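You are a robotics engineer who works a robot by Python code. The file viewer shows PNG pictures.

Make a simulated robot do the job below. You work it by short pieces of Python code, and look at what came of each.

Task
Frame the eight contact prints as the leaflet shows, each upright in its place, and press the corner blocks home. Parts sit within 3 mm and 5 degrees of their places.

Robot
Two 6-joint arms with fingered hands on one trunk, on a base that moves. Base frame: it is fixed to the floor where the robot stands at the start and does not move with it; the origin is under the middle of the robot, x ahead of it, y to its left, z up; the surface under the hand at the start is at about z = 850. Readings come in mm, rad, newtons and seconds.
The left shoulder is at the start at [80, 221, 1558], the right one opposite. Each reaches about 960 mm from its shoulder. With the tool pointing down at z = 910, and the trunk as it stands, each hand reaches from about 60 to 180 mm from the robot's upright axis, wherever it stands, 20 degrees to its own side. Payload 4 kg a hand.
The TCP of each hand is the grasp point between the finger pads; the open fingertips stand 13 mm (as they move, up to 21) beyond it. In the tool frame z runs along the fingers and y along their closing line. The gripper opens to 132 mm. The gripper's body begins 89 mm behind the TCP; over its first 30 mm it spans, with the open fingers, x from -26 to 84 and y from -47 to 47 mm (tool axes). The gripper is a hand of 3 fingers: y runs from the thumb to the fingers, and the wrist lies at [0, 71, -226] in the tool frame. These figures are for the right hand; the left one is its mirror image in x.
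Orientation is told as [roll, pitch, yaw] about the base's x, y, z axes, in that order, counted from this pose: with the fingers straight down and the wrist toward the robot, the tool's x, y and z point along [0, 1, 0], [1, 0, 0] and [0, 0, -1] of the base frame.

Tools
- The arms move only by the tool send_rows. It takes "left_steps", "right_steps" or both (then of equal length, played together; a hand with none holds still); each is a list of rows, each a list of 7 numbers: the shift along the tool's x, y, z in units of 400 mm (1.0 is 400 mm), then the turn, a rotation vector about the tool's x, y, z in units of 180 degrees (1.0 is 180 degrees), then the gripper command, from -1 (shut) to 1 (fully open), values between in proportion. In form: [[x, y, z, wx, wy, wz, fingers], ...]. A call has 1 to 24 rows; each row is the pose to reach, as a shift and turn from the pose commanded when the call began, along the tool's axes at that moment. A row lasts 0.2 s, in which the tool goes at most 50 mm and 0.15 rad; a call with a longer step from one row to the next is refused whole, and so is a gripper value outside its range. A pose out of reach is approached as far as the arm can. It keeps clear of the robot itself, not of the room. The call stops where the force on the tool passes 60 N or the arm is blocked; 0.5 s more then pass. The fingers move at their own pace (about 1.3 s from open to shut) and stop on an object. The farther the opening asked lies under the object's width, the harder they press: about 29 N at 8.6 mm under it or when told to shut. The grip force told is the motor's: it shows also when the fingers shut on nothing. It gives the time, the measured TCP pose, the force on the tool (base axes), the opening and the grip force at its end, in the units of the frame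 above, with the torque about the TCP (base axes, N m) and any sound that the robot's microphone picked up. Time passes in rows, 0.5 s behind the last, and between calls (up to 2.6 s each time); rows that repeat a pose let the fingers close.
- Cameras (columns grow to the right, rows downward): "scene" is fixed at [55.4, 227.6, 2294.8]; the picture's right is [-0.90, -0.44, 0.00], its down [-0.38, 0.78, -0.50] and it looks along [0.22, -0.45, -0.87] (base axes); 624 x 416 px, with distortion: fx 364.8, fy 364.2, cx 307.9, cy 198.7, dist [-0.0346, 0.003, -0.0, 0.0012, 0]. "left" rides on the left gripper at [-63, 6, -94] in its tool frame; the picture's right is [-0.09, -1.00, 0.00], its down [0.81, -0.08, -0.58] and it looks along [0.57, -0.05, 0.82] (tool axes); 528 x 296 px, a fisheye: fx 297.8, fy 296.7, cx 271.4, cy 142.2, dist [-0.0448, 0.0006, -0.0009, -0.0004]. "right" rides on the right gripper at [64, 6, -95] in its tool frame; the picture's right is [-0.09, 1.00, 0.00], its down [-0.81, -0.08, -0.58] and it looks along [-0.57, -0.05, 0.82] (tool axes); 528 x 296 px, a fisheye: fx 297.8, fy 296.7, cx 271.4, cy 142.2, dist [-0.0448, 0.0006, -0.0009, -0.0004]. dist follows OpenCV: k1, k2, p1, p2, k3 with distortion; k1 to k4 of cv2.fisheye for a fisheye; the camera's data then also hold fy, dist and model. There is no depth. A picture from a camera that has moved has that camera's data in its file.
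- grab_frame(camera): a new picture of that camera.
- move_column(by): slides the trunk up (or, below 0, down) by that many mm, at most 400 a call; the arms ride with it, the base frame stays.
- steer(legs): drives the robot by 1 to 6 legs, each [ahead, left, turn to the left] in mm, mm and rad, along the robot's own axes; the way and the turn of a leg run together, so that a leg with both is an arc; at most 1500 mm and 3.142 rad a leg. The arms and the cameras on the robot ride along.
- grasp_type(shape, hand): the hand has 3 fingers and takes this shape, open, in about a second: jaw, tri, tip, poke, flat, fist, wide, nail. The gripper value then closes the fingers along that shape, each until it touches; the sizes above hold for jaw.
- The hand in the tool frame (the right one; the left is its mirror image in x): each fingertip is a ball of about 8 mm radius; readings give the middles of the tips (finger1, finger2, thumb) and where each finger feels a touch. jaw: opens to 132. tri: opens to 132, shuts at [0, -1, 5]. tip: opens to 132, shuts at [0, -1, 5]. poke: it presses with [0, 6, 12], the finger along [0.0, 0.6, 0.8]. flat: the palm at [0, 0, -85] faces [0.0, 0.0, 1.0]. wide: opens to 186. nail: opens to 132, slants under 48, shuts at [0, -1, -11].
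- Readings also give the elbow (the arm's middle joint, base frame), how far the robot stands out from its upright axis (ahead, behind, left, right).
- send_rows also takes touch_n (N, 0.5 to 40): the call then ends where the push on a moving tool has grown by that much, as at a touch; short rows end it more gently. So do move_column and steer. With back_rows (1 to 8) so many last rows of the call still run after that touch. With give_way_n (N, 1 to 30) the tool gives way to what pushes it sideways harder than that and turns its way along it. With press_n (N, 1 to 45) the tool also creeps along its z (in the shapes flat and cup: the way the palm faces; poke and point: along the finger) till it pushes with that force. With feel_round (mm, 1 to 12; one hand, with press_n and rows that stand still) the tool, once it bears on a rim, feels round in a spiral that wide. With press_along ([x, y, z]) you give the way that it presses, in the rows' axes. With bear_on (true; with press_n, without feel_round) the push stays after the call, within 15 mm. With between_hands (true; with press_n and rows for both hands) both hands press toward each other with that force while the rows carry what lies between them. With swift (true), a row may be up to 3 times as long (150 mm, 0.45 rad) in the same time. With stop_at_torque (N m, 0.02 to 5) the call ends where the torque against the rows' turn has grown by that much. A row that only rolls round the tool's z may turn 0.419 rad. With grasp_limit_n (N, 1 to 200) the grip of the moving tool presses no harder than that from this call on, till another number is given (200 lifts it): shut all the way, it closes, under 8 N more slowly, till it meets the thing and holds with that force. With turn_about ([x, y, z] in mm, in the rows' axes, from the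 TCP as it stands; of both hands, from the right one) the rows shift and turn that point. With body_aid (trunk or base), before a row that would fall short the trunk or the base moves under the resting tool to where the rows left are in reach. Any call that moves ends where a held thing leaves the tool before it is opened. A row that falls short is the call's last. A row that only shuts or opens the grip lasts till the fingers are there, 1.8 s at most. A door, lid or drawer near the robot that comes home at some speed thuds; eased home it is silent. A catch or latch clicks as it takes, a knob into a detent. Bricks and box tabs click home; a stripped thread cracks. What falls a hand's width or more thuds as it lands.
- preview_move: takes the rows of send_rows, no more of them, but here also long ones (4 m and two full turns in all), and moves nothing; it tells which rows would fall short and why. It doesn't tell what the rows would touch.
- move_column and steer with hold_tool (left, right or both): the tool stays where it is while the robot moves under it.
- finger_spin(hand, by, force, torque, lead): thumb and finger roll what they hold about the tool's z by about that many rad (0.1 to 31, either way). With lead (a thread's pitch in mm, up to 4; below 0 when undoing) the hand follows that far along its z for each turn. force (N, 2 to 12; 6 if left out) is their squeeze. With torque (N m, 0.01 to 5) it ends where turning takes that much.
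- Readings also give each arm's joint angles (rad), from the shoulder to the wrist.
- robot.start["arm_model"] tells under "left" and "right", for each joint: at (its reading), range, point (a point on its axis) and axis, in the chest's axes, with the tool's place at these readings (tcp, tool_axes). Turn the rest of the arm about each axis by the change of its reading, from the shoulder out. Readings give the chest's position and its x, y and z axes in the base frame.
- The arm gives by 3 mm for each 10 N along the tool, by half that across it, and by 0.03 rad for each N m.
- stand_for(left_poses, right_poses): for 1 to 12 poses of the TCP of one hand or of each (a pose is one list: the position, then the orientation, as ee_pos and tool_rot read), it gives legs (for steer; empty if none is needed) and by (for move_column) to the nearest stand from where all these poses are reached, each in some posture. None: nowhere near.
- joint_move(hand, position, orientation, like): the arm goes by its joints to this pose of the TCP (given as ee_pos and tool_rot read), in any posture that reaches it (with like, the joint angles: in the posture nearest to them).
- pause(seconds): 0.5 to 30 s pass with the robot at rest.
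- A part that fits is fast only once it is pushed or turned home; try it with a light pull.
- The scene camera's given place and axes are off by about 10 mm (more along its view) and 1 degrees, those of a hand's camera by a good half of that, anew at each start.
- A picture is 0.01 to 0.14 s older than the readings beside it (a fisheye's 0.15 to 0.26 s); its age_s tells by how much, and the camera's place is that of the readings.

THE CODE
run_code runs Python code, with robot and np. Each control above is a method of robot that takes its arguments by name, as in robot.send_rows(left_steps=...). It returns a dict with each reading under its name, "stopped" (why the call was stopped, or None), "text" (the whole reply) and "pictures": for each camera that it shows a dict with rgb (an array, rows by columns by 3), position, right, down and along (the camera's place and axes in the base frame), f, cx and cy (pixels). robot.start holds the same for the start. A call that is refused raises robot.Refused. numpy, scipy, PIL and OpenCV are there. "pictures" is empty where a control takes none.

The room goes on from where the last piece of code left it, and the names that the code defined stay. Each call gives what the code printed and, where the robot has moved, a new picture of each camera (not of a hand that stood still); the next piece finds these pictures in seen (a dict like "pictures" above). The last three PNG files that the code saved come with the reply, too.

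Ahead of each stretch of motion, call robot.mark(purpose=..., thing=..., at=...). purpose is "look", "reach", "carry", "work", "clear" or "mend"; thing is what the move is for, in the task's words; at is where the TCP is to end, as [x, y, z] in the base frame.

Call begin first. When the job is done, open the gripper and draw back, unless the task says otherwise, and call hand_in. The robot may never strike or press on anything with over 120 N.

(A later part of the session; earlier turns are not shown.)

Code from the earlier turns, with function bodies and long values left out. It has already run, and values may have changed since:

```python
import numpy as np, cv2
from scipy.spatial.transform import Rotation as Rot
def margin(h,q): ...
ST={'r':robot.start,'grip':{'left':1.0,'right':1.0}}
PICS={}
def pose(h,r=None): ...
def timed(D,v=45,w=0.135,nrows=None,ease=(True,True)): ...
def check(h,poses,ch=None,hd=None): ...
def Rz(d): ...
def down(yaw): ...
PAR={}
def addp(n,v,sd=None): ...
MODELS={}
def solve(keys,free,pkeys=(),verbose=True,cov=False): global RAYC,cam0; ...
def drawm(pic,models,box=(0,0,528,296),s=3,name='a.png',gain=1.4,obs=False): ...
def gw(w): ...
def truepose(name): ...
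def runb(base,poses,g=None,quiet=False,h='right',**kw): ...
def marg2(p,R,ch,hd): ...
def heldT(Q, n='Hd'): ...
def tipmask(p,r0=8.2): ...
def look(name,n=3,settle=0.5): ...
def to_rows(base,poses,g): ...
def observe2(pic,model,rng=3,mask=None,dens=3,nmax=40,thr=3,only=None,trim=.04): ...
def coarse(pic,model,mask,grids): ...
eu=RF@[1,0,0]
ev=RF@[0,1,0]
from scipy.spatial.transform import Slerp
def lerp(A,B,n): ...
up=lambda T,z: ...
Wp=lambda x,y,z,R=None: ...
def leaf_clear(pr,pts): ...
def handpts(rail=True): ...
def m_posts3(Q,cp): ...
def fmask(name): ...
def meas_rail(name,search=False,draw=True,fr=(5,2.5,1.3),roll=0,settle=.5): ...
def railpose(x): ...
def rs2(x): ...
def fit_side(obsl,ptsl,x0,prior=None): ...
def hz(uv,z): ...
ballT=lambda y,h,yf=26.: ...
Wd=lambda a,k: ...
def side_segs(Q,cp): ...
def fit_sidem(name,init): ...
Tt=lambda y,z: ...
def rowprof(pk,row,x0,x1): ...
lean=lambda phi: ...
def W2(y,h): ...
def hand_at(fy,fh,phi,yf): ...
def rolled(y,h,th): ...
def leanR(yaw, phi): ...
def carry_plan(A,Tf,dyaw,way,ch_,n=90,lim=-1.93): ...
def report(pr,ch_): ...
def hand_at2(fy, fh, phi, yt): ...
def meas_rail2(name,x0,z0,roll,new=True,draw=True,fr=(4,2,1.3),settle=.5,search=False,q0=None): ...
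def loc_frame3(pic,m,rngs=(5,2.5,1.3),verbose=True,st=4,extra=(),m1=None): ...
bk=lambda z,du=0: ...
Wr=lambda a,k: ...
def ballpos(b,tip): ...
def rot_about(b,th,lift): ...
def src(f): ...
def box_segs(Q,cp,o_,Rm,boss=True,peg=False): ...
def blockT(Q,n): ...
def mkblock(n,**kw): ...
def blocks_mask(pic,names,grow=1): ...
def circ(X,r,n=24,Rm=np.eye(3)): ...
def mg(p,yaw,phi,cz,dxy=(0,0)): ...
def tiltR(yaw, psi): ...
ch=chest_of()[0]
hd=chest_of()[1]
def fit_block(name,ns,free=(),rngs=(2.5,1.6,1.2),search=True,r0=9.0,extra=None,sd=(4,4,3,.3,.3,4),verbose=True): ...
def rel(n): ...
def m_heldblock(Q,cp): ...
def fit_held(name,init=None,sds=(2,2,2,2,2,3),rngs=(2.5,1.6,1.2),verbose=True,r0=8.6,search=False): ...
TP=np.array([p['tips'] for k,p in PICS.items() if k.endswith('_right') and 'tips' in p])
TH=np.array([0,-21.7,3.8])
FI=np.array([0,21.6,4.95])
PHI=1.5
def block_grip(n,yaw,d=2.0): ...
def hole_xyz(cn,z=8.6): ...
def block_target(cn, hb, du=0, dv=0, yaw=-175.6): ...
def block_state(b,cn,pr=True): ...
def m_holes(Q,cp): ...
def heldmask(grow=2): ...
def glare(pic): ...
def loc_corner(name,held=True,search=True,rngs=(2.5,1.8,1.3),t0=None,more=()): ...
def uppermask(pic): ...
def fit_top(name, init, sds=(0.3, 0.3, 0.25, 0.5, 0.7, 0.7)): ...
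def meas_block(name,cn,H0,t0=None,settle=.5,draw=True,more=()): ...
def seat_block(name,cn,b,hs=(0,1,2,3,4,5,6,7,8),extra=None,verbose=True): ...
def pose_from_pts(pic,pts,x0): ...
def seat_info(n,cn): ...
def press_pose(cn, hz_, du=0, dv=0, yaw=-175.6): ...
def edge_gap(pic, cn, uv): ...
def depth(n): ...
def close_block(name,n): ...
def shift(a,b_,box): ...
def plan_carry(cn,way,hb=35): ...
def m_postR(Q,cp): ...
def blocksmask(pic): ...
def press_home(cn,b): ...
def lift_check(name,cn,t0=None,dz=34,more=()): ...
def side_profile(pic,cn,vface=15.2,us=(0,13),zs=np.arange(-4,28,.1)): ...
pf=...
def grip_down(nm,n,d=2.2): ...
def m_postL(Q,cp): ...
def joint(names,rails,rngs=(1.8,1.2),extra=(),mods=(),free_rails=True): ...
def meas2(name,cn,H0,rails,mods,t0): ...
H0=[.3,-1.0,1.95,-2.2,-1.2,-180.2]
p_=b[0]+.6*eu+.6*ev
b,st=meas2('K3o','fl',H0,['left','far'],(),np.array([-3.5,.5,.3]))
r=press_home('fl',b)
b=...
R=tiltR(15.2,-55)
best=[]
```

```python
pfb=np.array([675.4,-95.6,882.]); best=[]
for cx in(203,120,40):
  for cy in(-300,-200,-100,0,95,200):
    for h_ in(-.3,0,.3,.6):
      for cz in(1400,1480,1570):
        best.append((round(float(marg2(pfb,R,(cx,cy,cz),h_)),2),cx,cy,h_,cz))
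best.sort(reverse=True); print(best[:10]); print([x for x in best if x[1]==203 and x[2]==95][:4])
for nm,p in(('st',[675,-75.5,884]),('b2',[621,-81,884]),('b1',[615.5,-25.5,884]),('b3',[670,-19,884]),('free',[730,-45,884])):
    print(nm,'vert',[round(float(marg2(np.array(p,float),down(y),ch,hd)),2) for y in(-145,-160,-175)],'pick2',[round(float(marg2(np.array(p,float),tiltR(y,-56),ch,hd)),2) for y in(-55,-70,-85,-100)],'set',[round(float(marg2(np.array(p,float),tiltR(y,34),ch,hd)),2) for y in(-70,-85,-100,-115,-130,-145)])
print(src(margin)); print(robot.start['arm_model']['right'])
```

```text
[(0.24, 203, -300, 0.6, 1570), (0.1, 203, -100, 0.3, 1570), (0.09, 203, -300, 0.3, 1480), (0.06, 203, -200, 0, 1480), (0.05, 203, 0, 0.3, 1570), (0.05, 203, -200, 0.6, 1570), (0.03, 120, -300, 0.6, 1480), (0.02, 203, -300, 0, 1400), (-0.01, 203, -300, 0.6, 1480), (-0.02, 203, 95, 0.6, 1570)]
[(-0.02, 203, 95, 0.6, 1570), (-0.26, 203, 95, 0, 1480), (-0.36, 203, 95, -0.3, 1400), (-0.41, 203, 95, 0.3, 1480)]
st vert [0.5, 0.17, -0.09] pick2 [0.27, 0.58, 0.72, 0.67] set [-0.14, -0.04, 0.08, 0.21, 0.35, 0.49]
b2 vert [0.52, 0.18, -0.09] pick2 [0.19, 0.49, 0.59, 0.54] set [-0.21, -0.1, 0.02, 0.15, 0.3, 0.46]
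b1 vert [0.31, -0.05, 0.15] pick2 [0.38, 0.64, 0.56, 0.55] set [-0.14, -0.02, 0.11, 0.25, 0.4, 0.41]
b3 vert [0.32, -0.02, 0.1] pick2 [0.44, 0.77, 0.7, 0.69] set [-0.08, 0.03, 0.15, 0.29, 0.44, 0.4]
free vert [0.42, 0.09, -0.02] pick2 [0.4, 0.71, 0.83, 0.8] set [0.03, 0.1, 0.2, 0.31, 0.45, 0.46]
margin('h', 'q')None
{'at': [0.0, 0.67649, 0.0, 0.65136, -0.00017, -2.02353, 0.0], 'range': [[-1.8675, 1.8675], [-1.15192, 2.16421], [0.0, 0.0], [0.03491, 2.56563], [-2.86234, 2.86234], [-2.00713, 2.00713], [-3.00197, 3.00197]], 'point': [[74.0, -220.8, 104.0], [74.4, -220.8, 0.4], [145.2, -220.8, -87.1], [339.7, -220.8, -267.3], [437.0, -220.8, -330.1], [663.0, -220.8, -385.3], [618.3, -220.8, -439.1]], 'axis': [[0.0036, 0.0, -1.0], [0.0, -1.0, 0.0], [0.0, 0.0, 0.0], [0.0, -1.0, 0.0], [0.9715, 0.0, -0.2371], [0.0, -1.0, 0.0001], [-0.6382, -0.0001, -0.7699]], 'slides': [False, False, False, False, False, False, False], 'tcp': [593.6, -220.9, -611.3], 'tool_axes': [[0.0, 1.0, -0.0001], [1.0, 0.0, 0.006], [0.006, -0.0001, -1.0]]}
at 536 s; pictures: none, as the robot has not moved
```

```python
PAR['fb.p']=90; PAR['fb.q']=0; PAR['fb.x']+=1.2; PAR['fb.y']+=.5
for k,s in zip('xyzpqa',(3,3,1.5,.7,.3,2)): addp('fb.'+k,PAR['fb.'+k],s)
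for rng in(2.5,1.6,1.2):
    ks=[]
    for pic in('K3d_right','K3e_right','K3g_right'):
        observe2(pic,'fb',rng,mask=tipmask(PICS[pic],10),thr=2.5,dens=1.5,trim=.1,only=lambda s:s[0]!='p'); ks.append((pic,'fb'))
    solve(ks,['fb.*'],verbose=rng==1.2)
def side_grip(n,d=3.3):
    o_,Rm=blockT(PAR,n); a=np.degrees(np.arctan2(Rm[1,2],Rm[0,2])); R=leanR(a,PHI)
    c=o_+Rm@[0,PAR['K.w']-d,-PAR['K.h']/2]; return c-R@((TH+FI)/2+[0,-1.0,0]),R
G=side_grip('fb'); A=pose('right'); H=up(G,24); print(G[0])
D=carry_plan(A,H,100.5,[(.5,np.array([760,-135,928.]),.5)],ch)
pr=timed(D); ms,j=check('right',pr,ch,hd); print(len(pr),ms.round(2),j,[int(np.degrees(np.arccos(-R[2,2]))) for p,R in pr],[int(p[2]) for p,R in pr],leaf_clear(pr,handpts(False)))
tx=robot.preview_move(right_steps=to_rows(A,pr,gw(28)))['text']; print(tx)
drawm('K3e_right',['fb'],box=(350,50,500,160),s=8,name='a.png',gain=2)
```

```text
cost 47.3 K3d/fb:54,0.24 K3e/fb:60,0.14 K3g/fb:24,0.48
fb.x=677.00(0.13) fb.y=-102.34(0.29) fb.z=875.08(0.43) fb.p=90.88(0.25) fb.q=-0.58(0.15) fb.a=11.44(0.23)
[675.7  -96.51 891.63]
15 [0.14 0.24 0.37 0.49 0.61 0.57 0.5  0.43 0.36 0.29 0.22 0.16 0.11 0.07 0.05] 0.13037784333407254 [3, 3, 3, 3, 3, 2, 2, 2, 2, 2, 1, 1, 2, 1, 1] [922, 924, 925, 926, 927, 927, 927, 927, 926, 925, 923, 920, 918, 916, 915] [ 33  40  51  62  76  84  92 101 114 131 151 160 166 168 169]
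every row is in reach
right fingertips at the last pose, as now bent (base frame): [[695.0, -123.0, 909.0], [672.0, -128.0, 909.0], [672.0, -68.0, 909.0]]
at 536 s; pictures: scene, a.png
```

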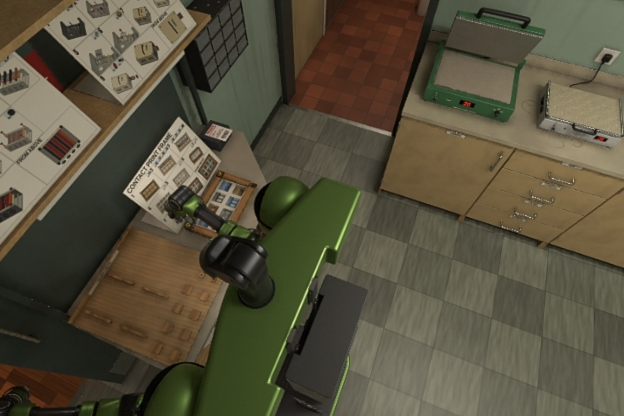

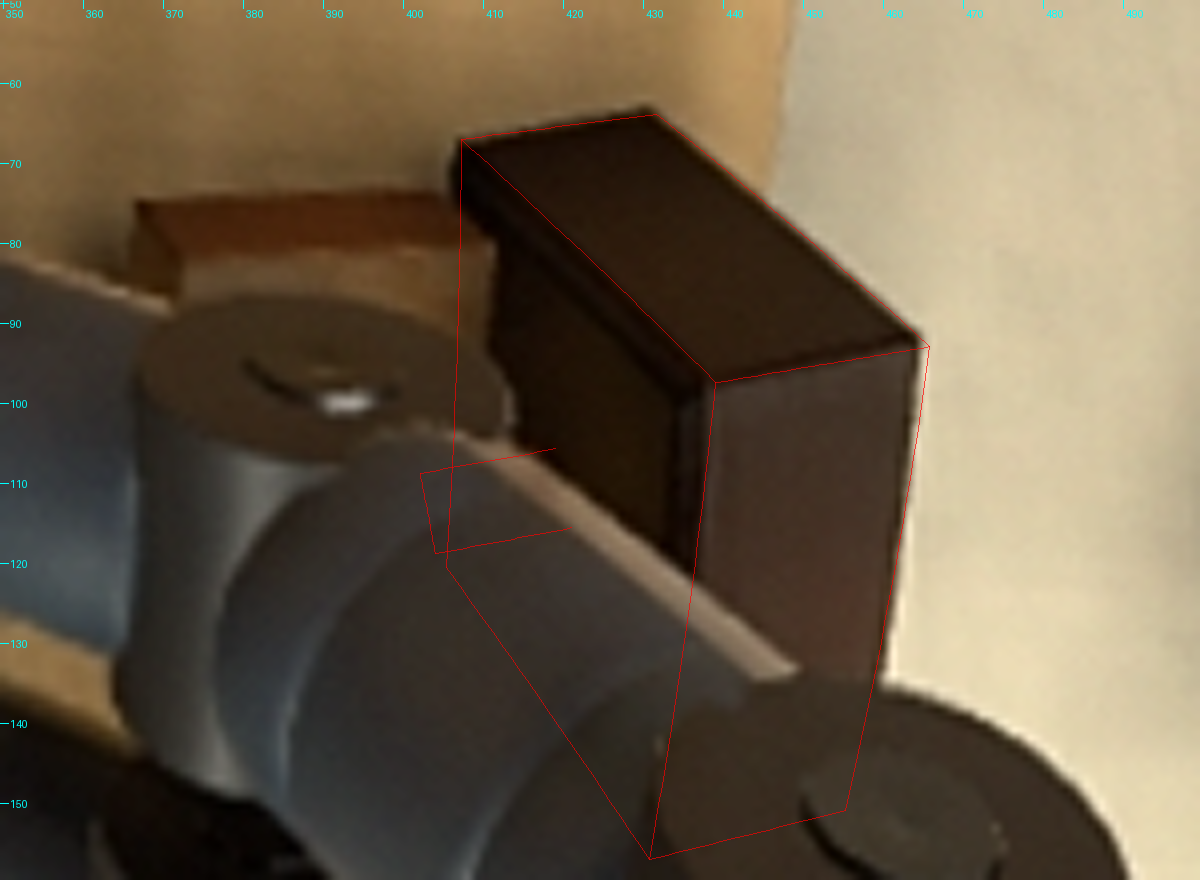

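```python
PAR['fb.a']=13.; PAR['fb.z']=877.; PAR['fb.p']=90
G=side_grip('fb'); A=pose('right'); H=up(G,22)
D=carry_plan(A,H,98.3,[(.5,np.array([760,-135,928.]),.5)],ch); pr=timed(D)
tx=robot.preview_move(right_steps=to_rows(A,pr,gw(28)))['text']; print(tx)
if tx.startswith('every row'):
    robot.mark(purpose="mend",thing="fallen corner block",at=[float(x) for x in G[0].round(0)])
    r=runb(A,pr,g=gw(28)); look('K4g'); fit_block('K4g',['fb'],sd=(3,3,2,.7,.3,4)); drawm('K4g_right',['fb'],box=(170,30,360,180),s=8,name='a.png',gain=2.2)
```

```text
every row is in reach
right fingertips at the last pose, as now bent (base frame): [[696.0, -122.0, 909.0], [673.0, -128.0, 909.0], [671.0, -68.0, 908.0]]
t 539.9 stop: None | pos [678.7, -98.0, 913.5] rpy [  0.1  -1.6 -77.5] F [0.1, 0.3, -1.4] T [-0.01, 0.0, -0.02] w 29.7 gf 0.1
    right joints allow a turn about the tool's z of: [1.571, 0.0]
cost 32.6 K4g/fb:101,0.28
fb.x=678.45(0.12) fb.y=-102.73(0.03) fb.z=875.73(0.25) fb.p=89.68(0.13) fb.q=-0.87(0.14) fb.a=14.48(0.14)
at 540 s; pictures: scene, right, a.png
```

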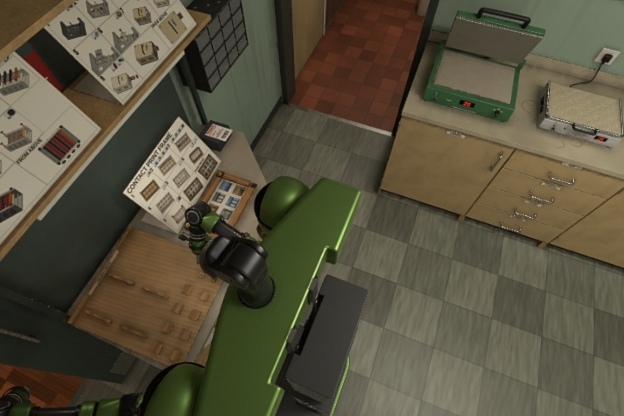

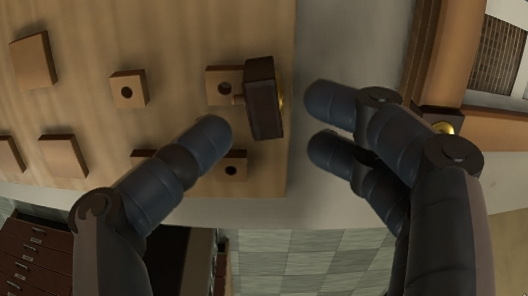

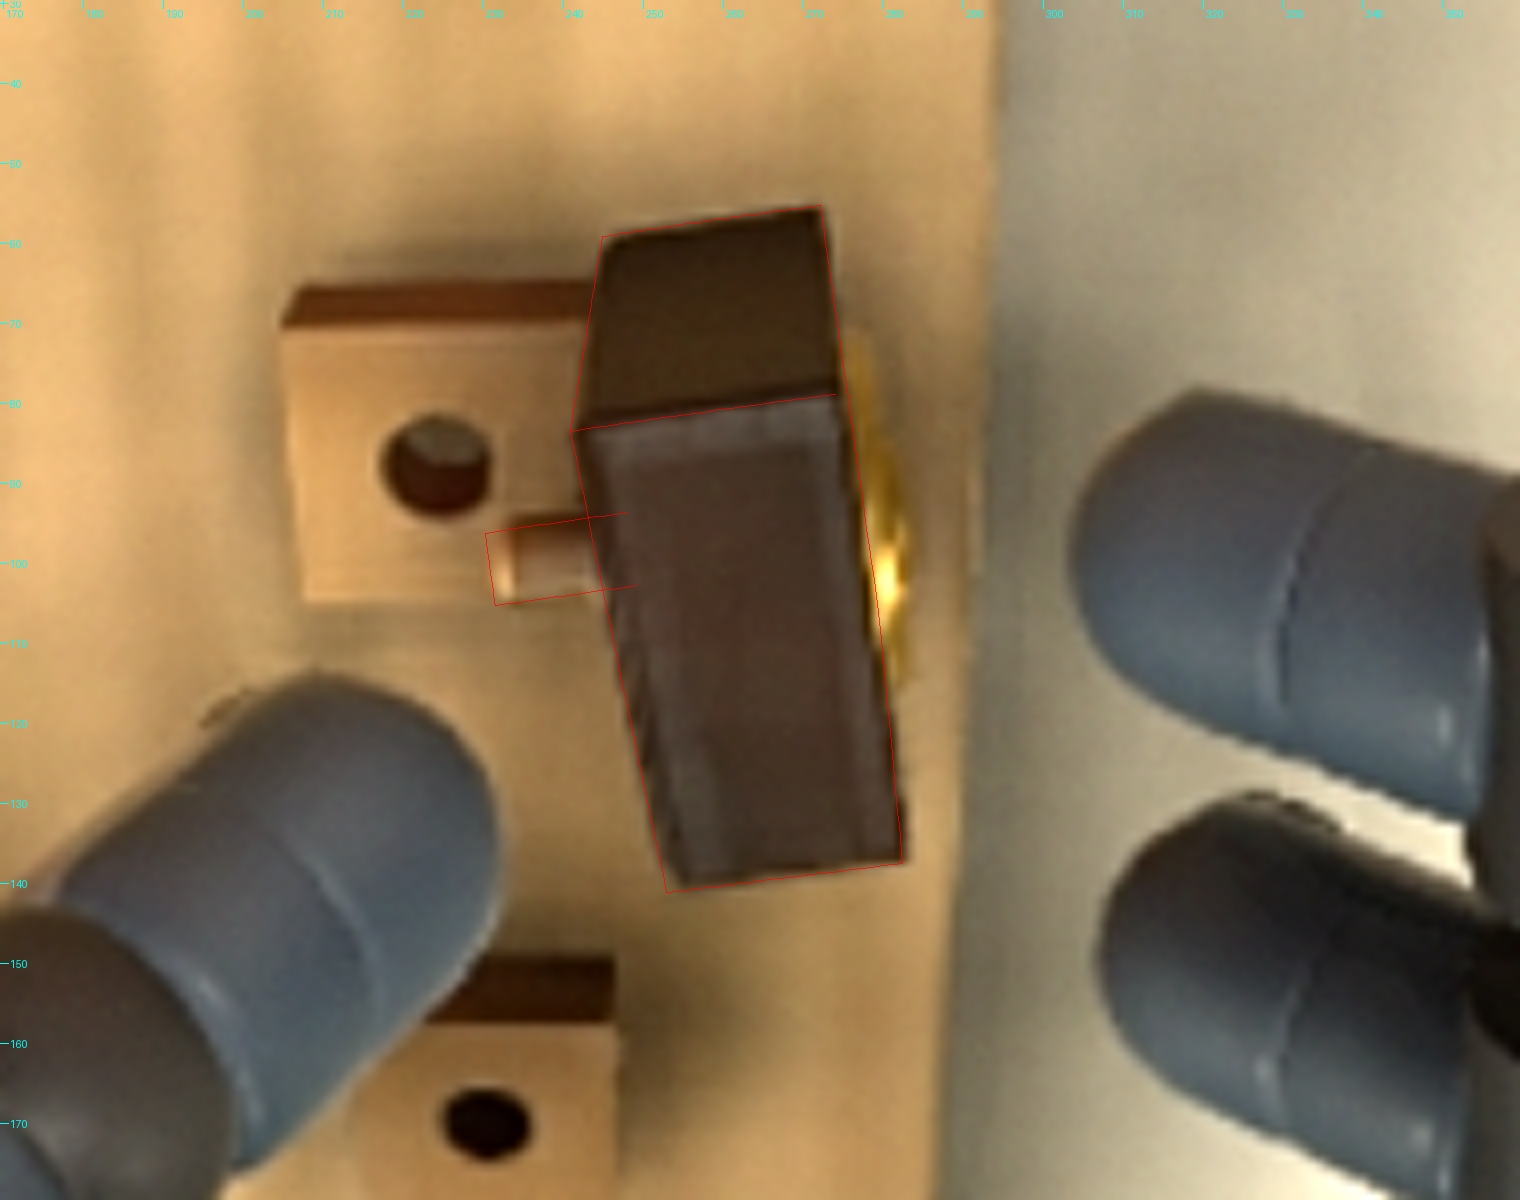

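```python
PAR['K.pr']=2.6; PAR['K.pl']=8.8
addp('St.w',10.3,.8); addp('St.z',871.,.4); addp('St.hr',3.5,.4); addp('St.a',5.7,1.); addp('St.h',10.,1.)
for n,(x,y) in dict(s0=(676.8,-75.),s2=(622,-81.),s3=(671,-19.5),s1=(616,-25.5)).items(): addp('St.%sx'%n,x,2); addp('St.%sy'%n,y,2)
def stand_xyz(n,Q=None):
    Q=Q or PAR; return np.array([Q['St.%sx'%n],Q['St.%sy'%n],Q['St.z']])
def m_stands(Q,cp):
    out={}; Rm=Rz(Q['St.a']); w=Q['St.w']; A_=np.linspace(0,2*np.pi,13); r=Q['St.hr']/np.cos(np.pi/12)**.67
    for n in('s0','s1','s2','s3'):
        c=stand_xyz(n,Q)
        for k in range(4):
            N=Rm@Rz(90*k)@[1,0,0.]; e=np.cross([0,0,1.],N); a,b_=c+N*w-e*w,c+N*w+e*w; d=(cp-c)@N-w
            if d<-2: out[n+'t%d'%k]=(a,b_,N,0)
            elif d>22: out[n+'t%d'%k]=(a,b_,N,-1); out[n+'b%d'%k]=(a-[0,0,Q['St.h']],b_-[0,0,Q['St.h']],N,1)
        for i in range(12):
            m=(A_[i]+A_[i+1])/2; out[n+'h%d'%i]=(c+r*np.array([np.cos(A_[i]),np.sin(A_[i]),0]),c+r*np.array([np.cos(A_[i+1]),np.sin(A_[i+1]),0]),np.array([np.cos(m),np.sin(m),0]),1)
    return out
MODELS['stands']=m_stands
pic='K4g_right'; m=tipmask(PICS[pic],9)|blocks_mask(pic,['fb'],1); m[92:106,228:248]=True
for rng in(3,2,1.3):
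    observe2(pic,'stands',rng,mask=m,thr=3,dens=1.2,trim=.1); solve([(pic,'stands')],['St.*'],verbose=rng==1.3)
drawm(pic,['stands','fb'],box=(90,40,310,200),s=7,name='a.png',gain=1.8)
```

```text
cost 38.2 K4g/stands:277,0.20
St.w=9.67(0.04) St.z=870.86(0.39) St.hr=3.50(0.03) St.a=5.67(0.21) St.h=8.54(0.10) St.s0x=677.24(0.18) St.s0y=-76.30(0.05) St.s2x=623.26(0.34) St.s2y=-81.53(0.07) St.s3x=671.73(0.20) St.s3y=-21.48(0.19) St.s1x=616.00(2.00) St.s1y=-25.50(2.00)
at 540 s; pictures: a.png
```

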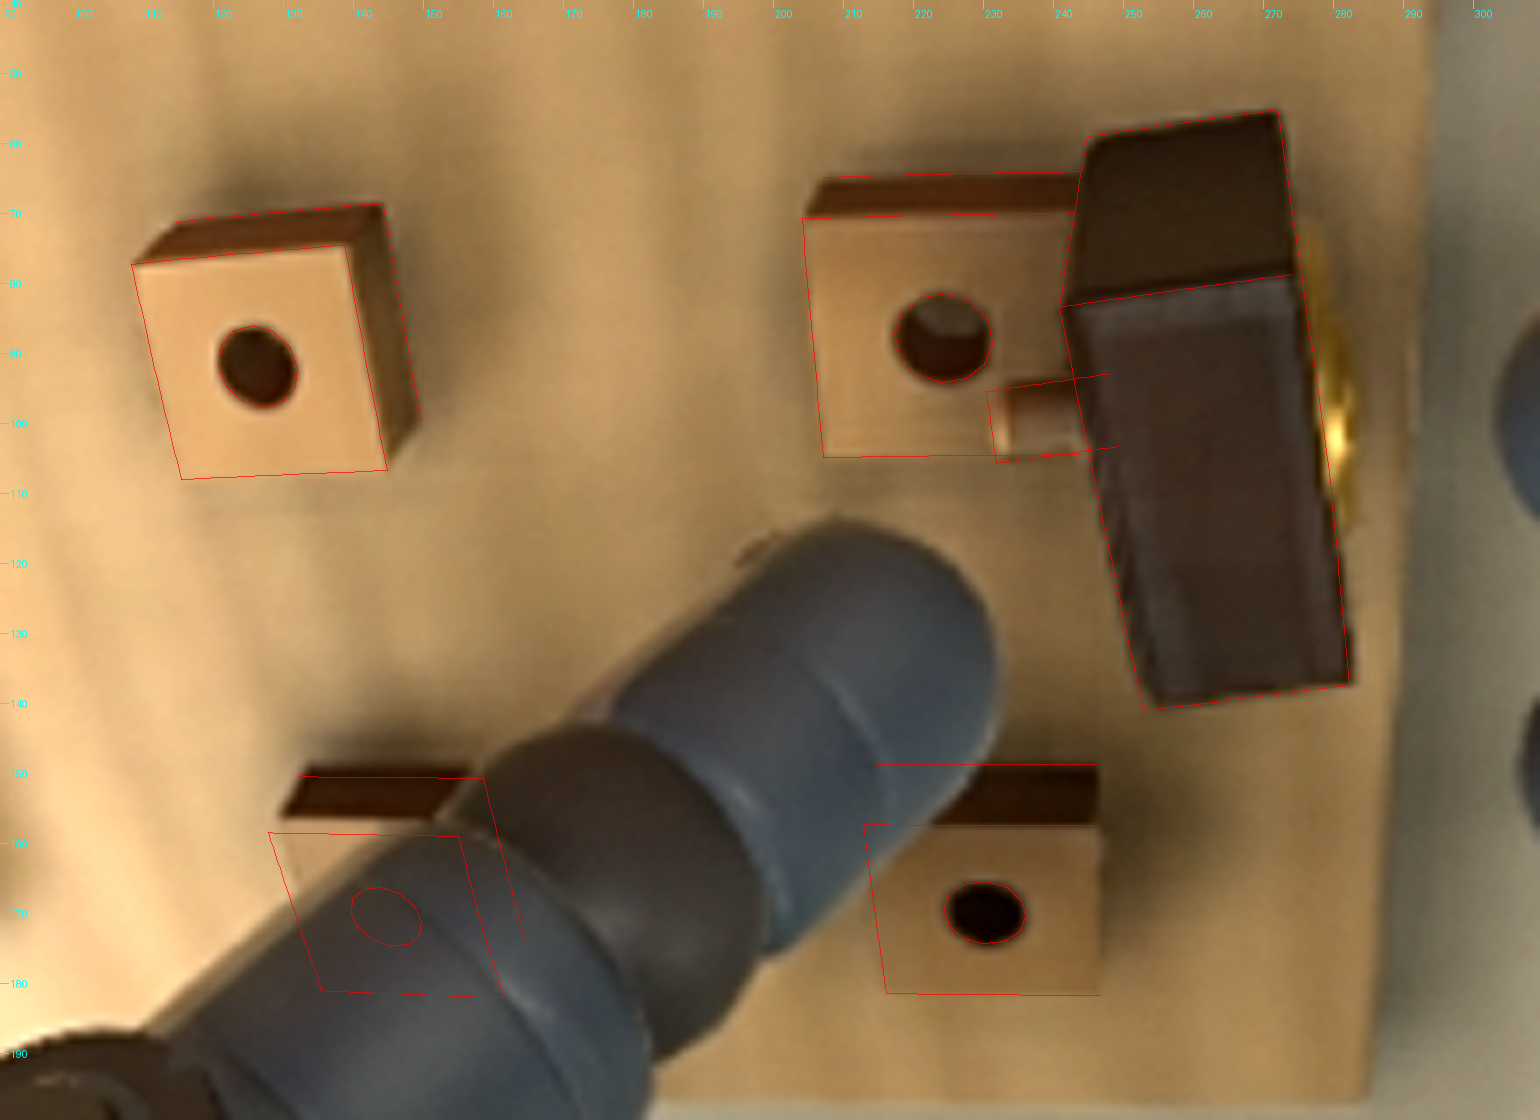

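```python
addp('St.s1x',PAR['St.s2x']+PAR['St.s3x']-PAR['St.s0x'],.5); addp('St.s1y',PAR['St.s2y']+PAR['St.s3y']-PAR['St.s0y'],.5)
PAR['fb.z']=PAR['St.z']-PAR['St.h']+PAR['K.w']; PAR['fb.p']=90; PAR['fb.q']=0; PAR['fb.x']+=1.
fit_block('K4g',['fb'],sd=(3,3,.05,.1,.1,4),search=False)
G=side_grip('fb'); A=pose('right'); print(G[0]-A[0],check('right',[G],ch,hd))
r=runb(A,[lerp(A,up(G,11),2)[0],up(G,11),up(G,4),up(G,1),G],g=gw(24))
look('K4d')
def loc_stands(name,extra,rngs=(3,2,1.3),t0=(0,0,0),search=True):
    pic=name+'_right'; m=tipmask(PICS[pic],9)|extra
    for k,v in zip('xyz',t0): addp(pic+'.t'+k,v,2.5 if k!='z' else 1.5); addp(pic+'.r'+k,0,.003)
    if search: coarse(pic,'stands',m,{pic+'.tx':np.arange(-4,4.1,.8),pic+'.ty':np.arange(-4,4.1,.8)})
    for rng in rngs:
        observe2(pic,'stands',rng,mask=m,thr=3,dens=1.2,trim=.1); solve([(pic,'stands')],[pic+'.*'],verbose=rng==rngs[-1])
    b=truepose(pic); print('true-reading',(b[0]-PICS[pic]['tcp']).round(1)); return b
b=loc_stands('K4d',blocks_mask('K4d_right',['fb'],5),rngs=(2,1.3))
o_,Rm=blockT(PAR,'fb'); print('tips in block frame',((b[0]+np.array([[12,21,4.95],[-12,21,4.95],[0,-21,3.8]])@b[1].T-o_)@Rm).round(1).tolist(),ST['r']['right_fingertips'])
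drawm('K4d_right',['stands','fb'],box=(60,40,360,240),s=5,name='a.png',gain=1.8)
```

```text
cost 36.1 K4g/fb:96,0.38
fb.x=679.09(0.05) fb.y=-102.74(0.02) fb.z=877.67(0.05) fb.p=90.06(0.08) fb.q=-0.14(0.09) fb.a=14.44(0.12)
[ -1.07   1.2  -19.18] (array([0.06]), 0)
t 541.7 stop: None | pos [677.2, -96.2, 893.8] rpy [ -0.1  -1.6 -75.3] F [0.1, -0.6, -0.4] T [-0.02, 0.02, 0.01] w 23.5 gf 0.0
    right joints allow a turn about the tool's z of: [1.571, 0.0]
cost 39.6 K4d/stands:272,0.19

true-reading [ 0.4 -0.4  0.3]
tips in block frame [[11.9, 12.0, 14.8], [-12.1, 12.1, 14.9], [-0.2, 12.1, -27.2]] [[11.7, 20.2, 6.5], [-12.2, 19.9, 5.0], [-0.2, -21.5, 4.5]]
at 542 s; pictures: scene, right, a.png
```

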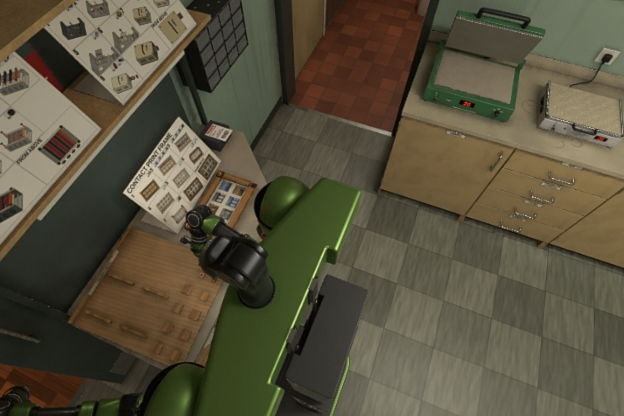

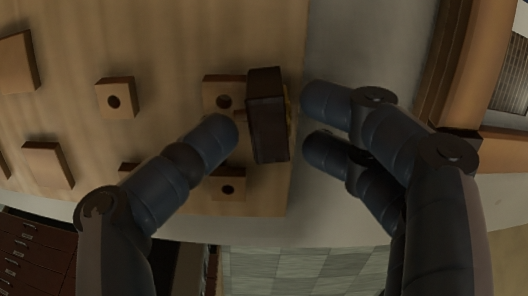

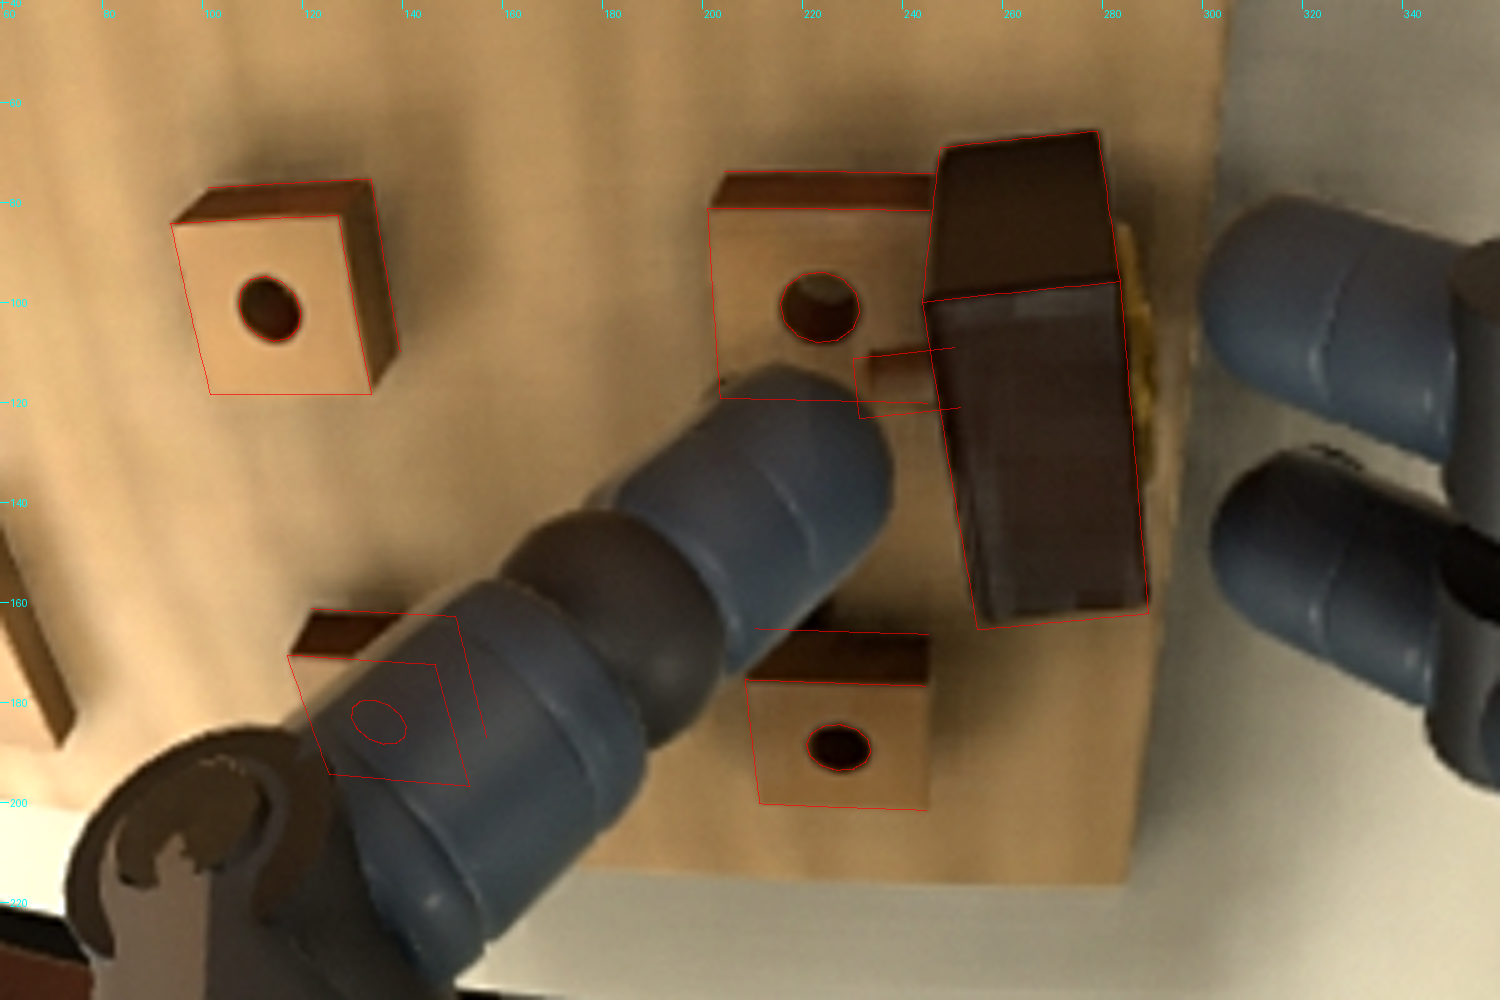

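```python
r=runb(b,[b],g=-1,grasp_limit_n=7); look('K4c')
def held_init(b_,n):
    o_,Rm=blockT(PAR,n); return list(b_[1].T@(o_-b_[0]))+list(Rot.from_matrix(b_[1].T@Rm@np.diag([1,-1,-1.])).as_euler('xyz',degrees=True))
ini=held_init(b,'fb'); print(np.round(ini,1))
fit_held('K4c',ini,sds=(.5,1.5,.3,3,.5,2)); drawm('K4c_tool',['heldblock'],box=(190,50,340,190),s=7,name='a.png',gain=2.2); print(ST['r']['right_contact_force'])
```

```text
t 543.5 stop: None | pos [677.1, -96.3, 893.8] rpy [ -0.1  -1.6 -75.3] F [0.2, -0.2, 0.0] T [0.01, -0.02, 0.01] w 11.3 gf 7.1
    right_touch: [[11.0, 8.0, 5.4], [-12.4, 7.6, 4.8], [-0.1, -7.5, 5.4]]
    right joints allow a turn about the tool's z of: [1.571, 0.0]
[ 0.2  5.8 16.6 91.6  0.3  0.1]
cost 22.2 K4/heldblock:74,0.21
Hd.x=-0.33(0.09) Hd.y=6.38(0.05) Hd.z=17.28(0.15) Hd.p=91.49(0.21) Hd.q=0.99(0.13) Hd.a=0.15(0.23)
tips in block frame [[13.1, 12.2, 6.6], [-11.8, 12.9, 6.9], [0.4, 12.7, -20.4]]
[0.3, 0.0, 0.7]
at 544 s; pictures: scene, right, a.png
```

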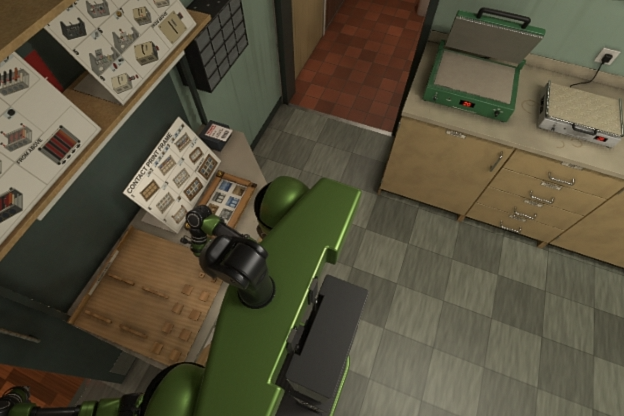

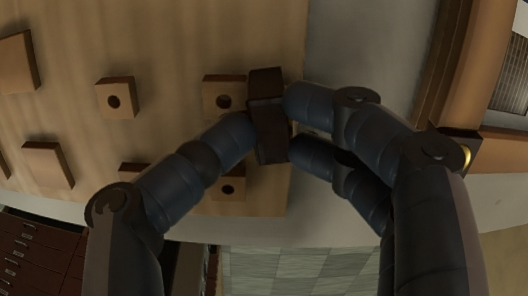

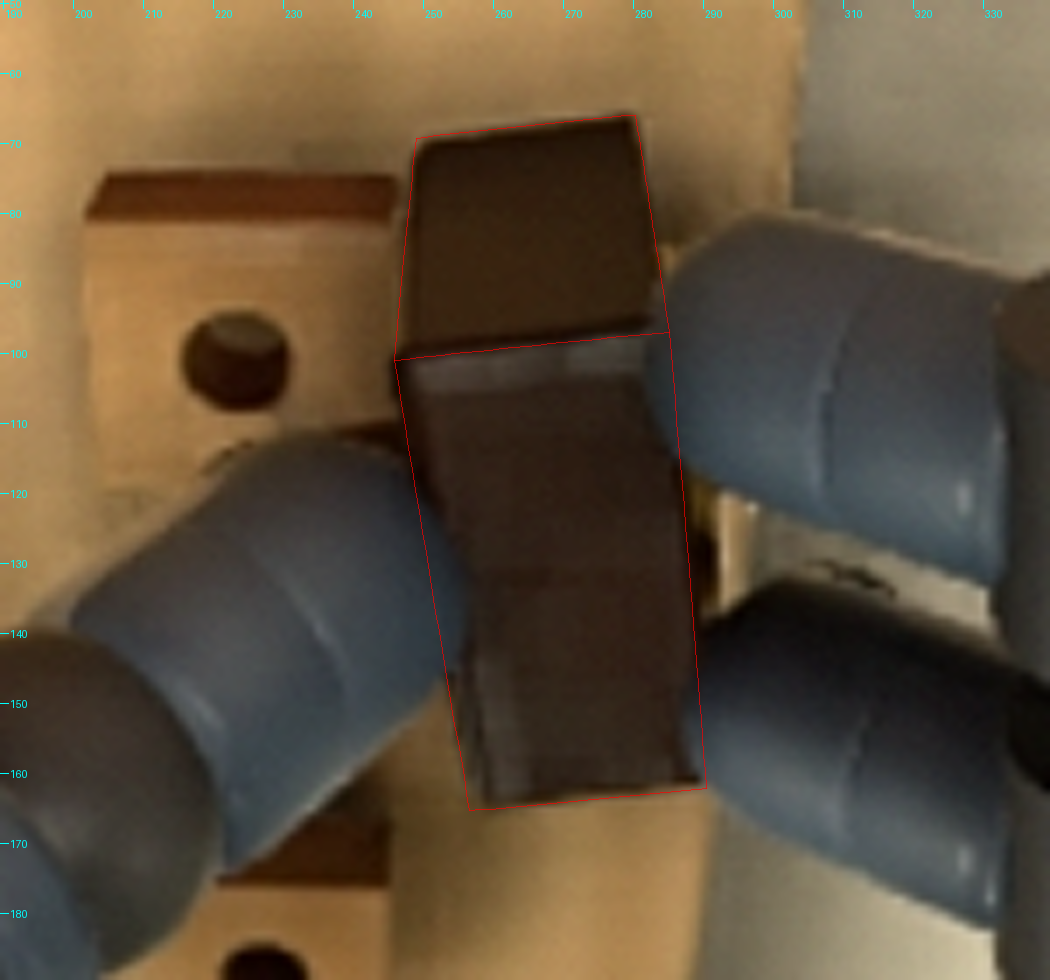

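```python
H0=[0.,6.3,16.9,91.5,.4,.1]
for k,v in zip('xyzpqa',H0): PAR['Hd.'+k]=v
def side_target(h,bossdir=-152):
    o_,Rm=heldT(PAR); Rb=Rz(bossdir+90)@Rot.from_euler('x',90,degrees=True).as_matrix(); R=Rb@Rm.T
    org=stand_xyz('s0')+[0,0,h+PAR['K.w']]+Rb[:,2]*5.8
    return org-R@o_,R
T=side_target(2.5); A1=up(b,12.5); print(T[0]-b[0])
D=carry_plan(A1,T,-76.5,[(.3,A1[0]+[0,4,3],.15),(.7,T[0]+[0,-2,4.5],.8)],ch); pr=[up(b,3),up(b,8),A1]+timed(D,ease=(False,True))
ms,j=check('right',pr,ch,hd); print(len(pr),ms.round(2),j,[int(np.degrees(np.arccos(-R[2,2]))) for p,R in pr],[round(p[2],1) for p,R in pr])
tx=robot.preview_move(right_steps=to_rows(b,pr,-1))['text']; print(tx)
if tx.startswith('every row'):
    robot.mark(purpose="mend",thing="fallen corner block",at=[float(x) for x in side_target(0)[0].round(0)])
    r=runb(b,pr,g=-1); look('K4h'); fit_held('K4h',H0,sds=(.5,.7,.3,2,.5,1)); b=loc_stands('K4h',heldmask(3))
    def side_state(b):
        o_,Rm=heldT(PAR); Rw=b[1]@Rm; c=b[0]+b[1]@(o_+Rm@[0,-PAR['K.w'],-5.8])-stand_xyz('s0'); print('bottom',c.round(1),'up axis',np.degrees(Rw[:2,1]).round(1),'boss dir %.1f'%np.degrees(np.arctan2(Rw[1,2],Rw[0,2]))); return c
    side_state(b); drawm('K4h_right',['stands'],name='a.png',gain=1.8)
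```

```text
[ 0.76 20.76 11.31]
15 [0.06 0.04 0.03 0.1  0.15 0.23 0.31 0.39 0.47 0.55 0.62 0.56 0.44 0.36 0.32] 0.13541561151077586 [1, 1, 1, 3, 1, 1, 1, 1, 1, 1, 1, 1, 1, 1, 1] [np.float64(897.1), np.float64(902.1), np.float64(906.6), np.float64(908.7), np.float64(909.6), np.float64(909.7), np.float64(909.8), np.float64(909.8), np.float64(909.9), np.float64(909.9), np.float64(909.9), np.float64(909.8), np.float64(908.6), np.float64(906.9), np.float64(905.4)]
every row is in reach
right fingertips at the last pose, as now bent (base frame): [[671.0, -93.0, 901.0], [659.0, -71.0, 901.0], [690.0, -69.0, 901.0]]
t 548.1 stop: None | pos [677.5, -75.2, 905.1] rpy [  -0.1   -1.5 -151.7] F [-1.0, 0.5, -0.5] T [0.04, 0.01, 0.01] w 11.3 gf 6.9
    right_touch: [[11.0, 8.6, 5.5], [-12.0, 7.4, 4.8], [-0.1, -7.1, 4.6]]
    right joints allow a turn about the tool's z of: [0.175, -1.396]
cost 13.2 K4/heldblock:73,0.21
Hd.x=-0.20(0.09) Hd.y=6.66(0.05) Hd.z=17.26(0.16) Hd.p=90.89(0.17) Hd.q=0.56(0.13) Hd.a=-1.16(0.21)
tips in block frame [[12.7, 12.2, 6.7], [-12.2, 12.7, 6.5], [0.6, 12.9, -20.6]]
cost 49.8 K4h/stands:55,0.92

true-reading [ 0.2 -0.2 -0.1]
bottom [-0.9  0.7  1.3] up axis [0.4 0.6] boss dir -150.6
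at 549 s; pictures: scene, right, a.png
```

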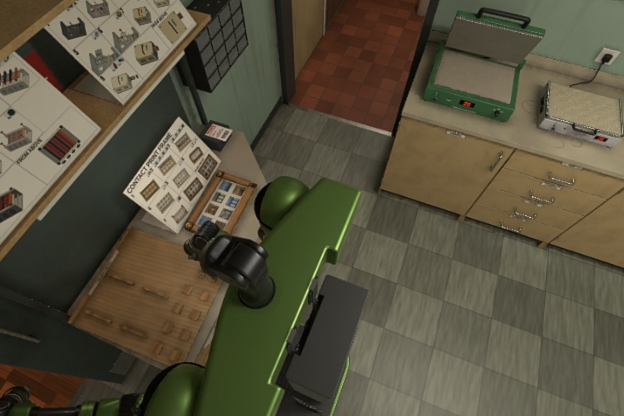

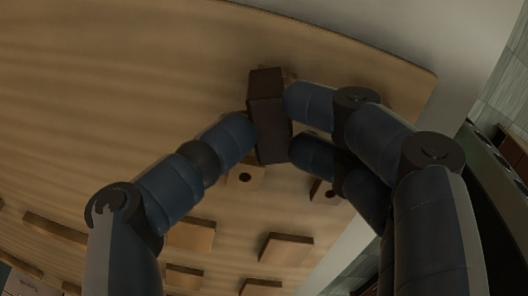

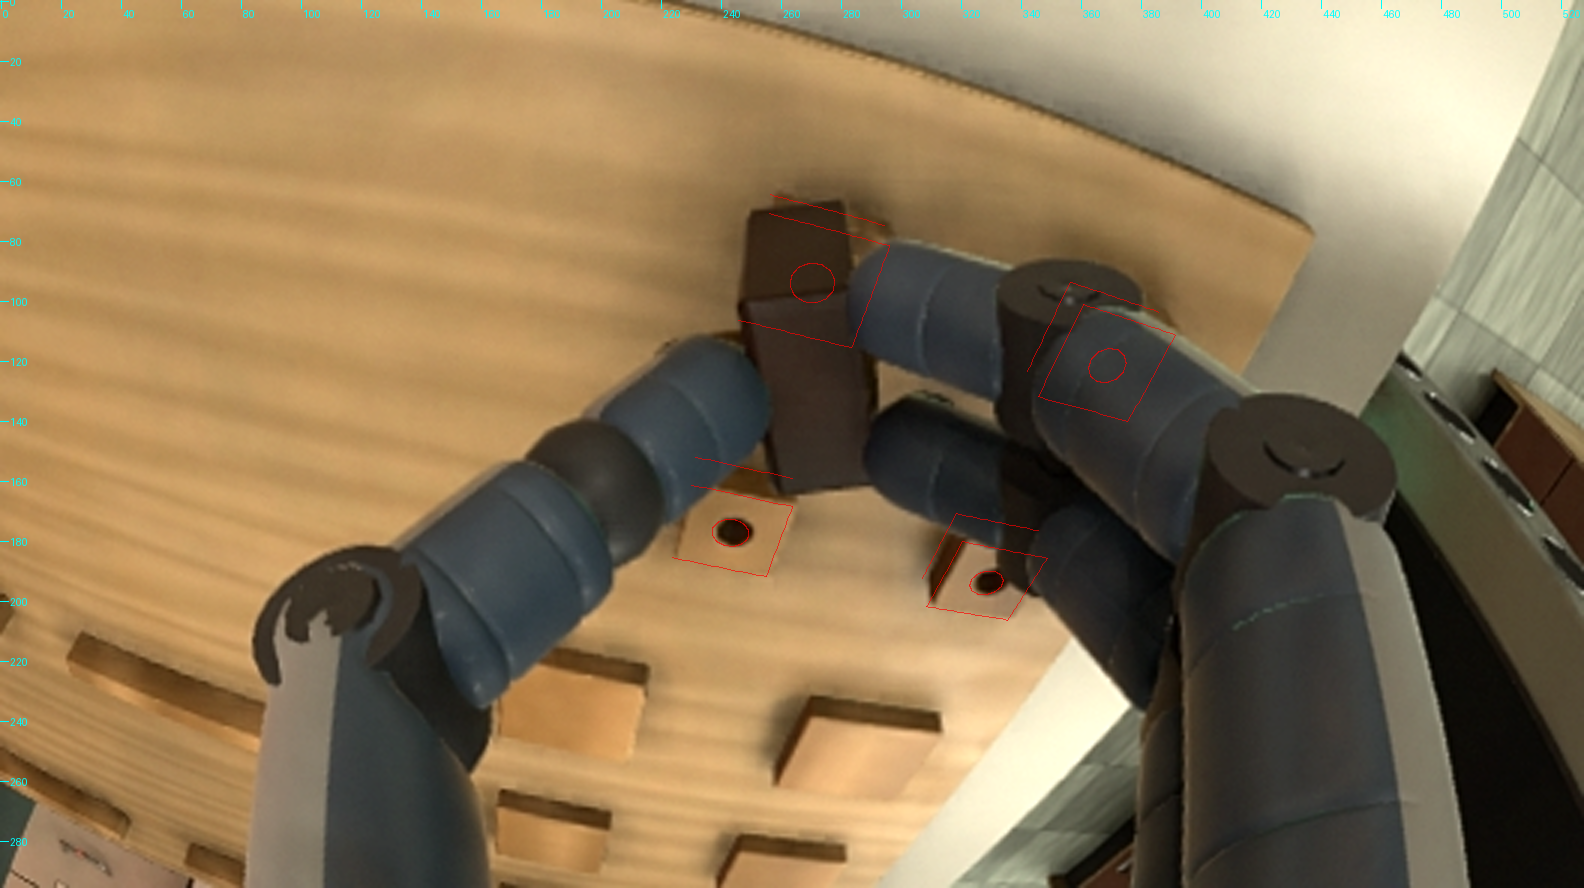

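```python
r=runb(b,[up(b,-z) for z in(.8,1.6,2.4,3.2)],touch_n=1.5)
look('K4i'); print(ST['r']['right_contact_force']); b=loc_stands('K4i',heldmask(3),search=False,rngs=(2,1.3)); c=side_state(b)
```

```text
t 549.6 stop: None | pos [677.1, -74.2, 903.1] rpy [  -0.1   -1.5 -151.7] F [-1.0, 0.1, -0.1] T [0.0, 0.04, 0.01] w 11.4 gf 6.9
    right_touch: [[11.1, 8.2, 5.0], [-11.8, 8.3, 5.1], [-0.2, -7.6, 4.8]]
    right joints allow a turn about the tool's z of: [0.175, -1.396]
[-0.3, -0.6, 1.5]
cost 12.0 K4i/stands:90,0.18

true-reading [ 1.5  0.7 -0.9]
bottom [-0.2  2.4 -1.3] up axis [0.4 0.6] boss dir -150.5
at 550 s; pictures: scene
```

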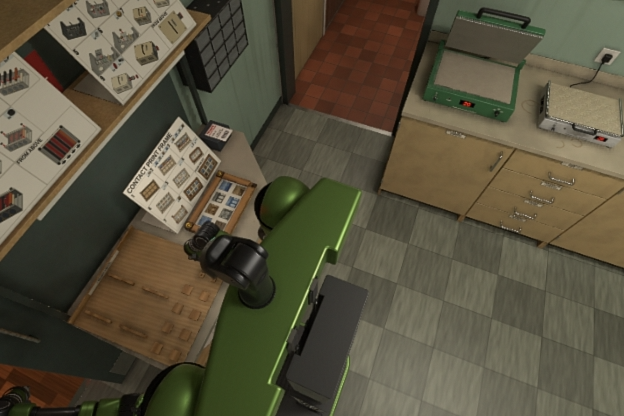

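```python
o_,Rm=heldT(PAR); org=b[0]+b[1]@o_
for k,v in zip('xyzpqa',(org[0],org[1],PAR['St.z']+PAR['K.w'],90,0,-150.5+90)): PAR['fb.'+k]=v
BETA=57.5
def tilt_grip(n='fb',beta=BETA):
    o_,Rm=blockT(PAR,n); bd=Rm[:,2]; yaw=np.degrees(np.arctan2(bd[1],bd[0]))+90
    R=Rot.from_rotvec(np.cross([0,0,1.],bd)*np.radians(beta)).as_matrix()@leanR(yaw,PHI)
    c=o_+Rm@[0,0,-PAR['K.h']/2]; return c-R@((TH+FI)/2+[0,-1.0,0]),R
G=tilt_grip(); print(G[0],G[1].round(2),check('right',[G],ch,hd))
Hh=(G[0]-G[1][:,2]*30+[0,0,4],G[1]); A1=up(b,20)
n_=60; S_=Slerp([0,1],Rot.from_matrix([A1[1],Hh[1]])); from scipy.interpolate import PchipInterpolator as PI
Pp=PI([0,.3,.7,1],np.array([A1[0],A1[0]+[-4,-3,10],Hh[0]+[8,5,17],Hh[0]]))
D=[(Pp(t),S_(t).as_matrix()) for t in np.linspace(0,1,n_)]
pr=[b,b,up(b,5),up(b,13),A1]+timed(D,ease=(False,True)); gg=[gw(17),gw(24),gw(26),gw(28),gw(32)]+[gw(42)]*(len(pr)-5)
ms,j=check('right',pr,ch,hd); print(len(pr),ms.round(2),j,[round(p[2],1) for p,R in pr])
def tipclear(pr,n,ws):
    o_,Rm=blockT(PAR,n); out=[]
    for (p,R),w_ in zip(pr,ws):
        dd=[]
        for t in ([12,w_/2+8,5],[-12,w_/2+8,5],[0,-w_/2-9,4]):
            q=Rm.T@(p+R@np.array(t)-o_)+[0,0,PAR['K.h']/2]; dd.append(np.linalg.norm(np.maximum(np.abs(q)-[15.4,15.4,9.6],0))-8)
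        out.append(round(min(dd),1))
    return out
print(tipclear(pr,'fb',[(g_+1)*66 for g_ in gg]))
print(robot.preview_move(right_steps=to_rows(b,pr,gg))['text'])
```

```text
[675.5  -75.72 888.57] [[ 0.47  0.47  0.75]
 [ 0.26 -0.88  0.39]
 [ 0.84  0.01 -0.54]] (array([0.41]), 0)
20 [0.32 0.32 0.31 0.31 0.3  0.44 0.52 0.49 0.48 0.47 0.48 0.49 0.5  0.53 0.56 0.55 0.46 0.38 0.34 0.32] 0.2085639237641519 [np.float64(902.1), np.float64(902.1), np.float64(907.1), np.float64(915.1), np.float64(922.1), np.float64(925.9), np.float64(929.0), np.float64(931.2), np.float64(932.1), np.float64(931.8), np.float64(931.1), np.float64(929.9), np.float64(928.4), np.float64(926.7), np.float64(924.7), np.float64(921.5), np.float64(917.2), np.float64(913.0), np.float64(910.0), np.float64(908.7)]
[np.float64(-1.3), np.float64(2.2), np.float64(3.3), np.float64(7.3), np.float64(13.5), np.float64(18.9), np.float64(20.3), np.float64(21.7), np.float64(22.5), np.float64(22.2), np.float64(22.0), np.float64(21.9), np.float64(21.7), np.float64(20.7), np.float64(19.0), np.float64(16.2), np.float64(13.5), np.float64(12.6), np.float64(13.0), np.float64(13.5)]
every row is in reach
right fingertips at the last pose, as now bent (base frame): [[668.0, -97.0, 916.0], [657.0, -103.0, 896.0], [649.0, -75.0, 906.0]]
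at 550 s; pictures: scene
```

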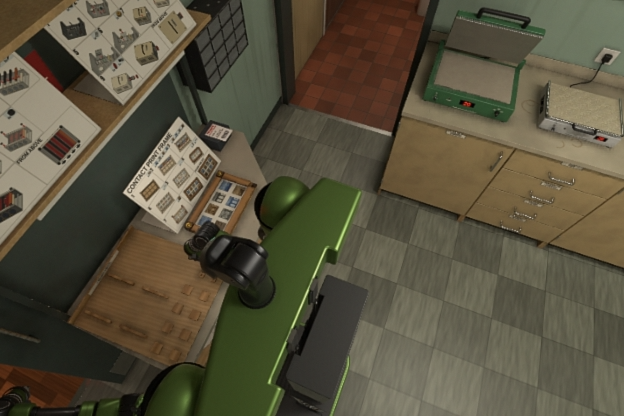

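```python
robot.mark(purpose="mend",thing="fallen corner block",at=[float(x) for x in G[0].round(0)])
r=runb(b,pr,g=gg); look('K5g'); drawm('K5g_right',['stands','fb'],name='a.png',gain=1.8)
```

```text
t 554.1 stop: None | pos [660.7, -82.7, 926.2] rpy [ 39.5   9.6 -91.1] F [0.7, -0.8, 0.4] T [0.01, 0.02, -0.04] w 41.1 gf 0.0
    right hand out of reach, approached as far as the arm can: row 15 (row 15: the arm would meet the robot's body; short by 3.0 mm and 0.122 rad)
    right joints allow a turn about the tool's z of: [0.0, -4.538]
at 555 s; pictures: scene, right, a.png
```

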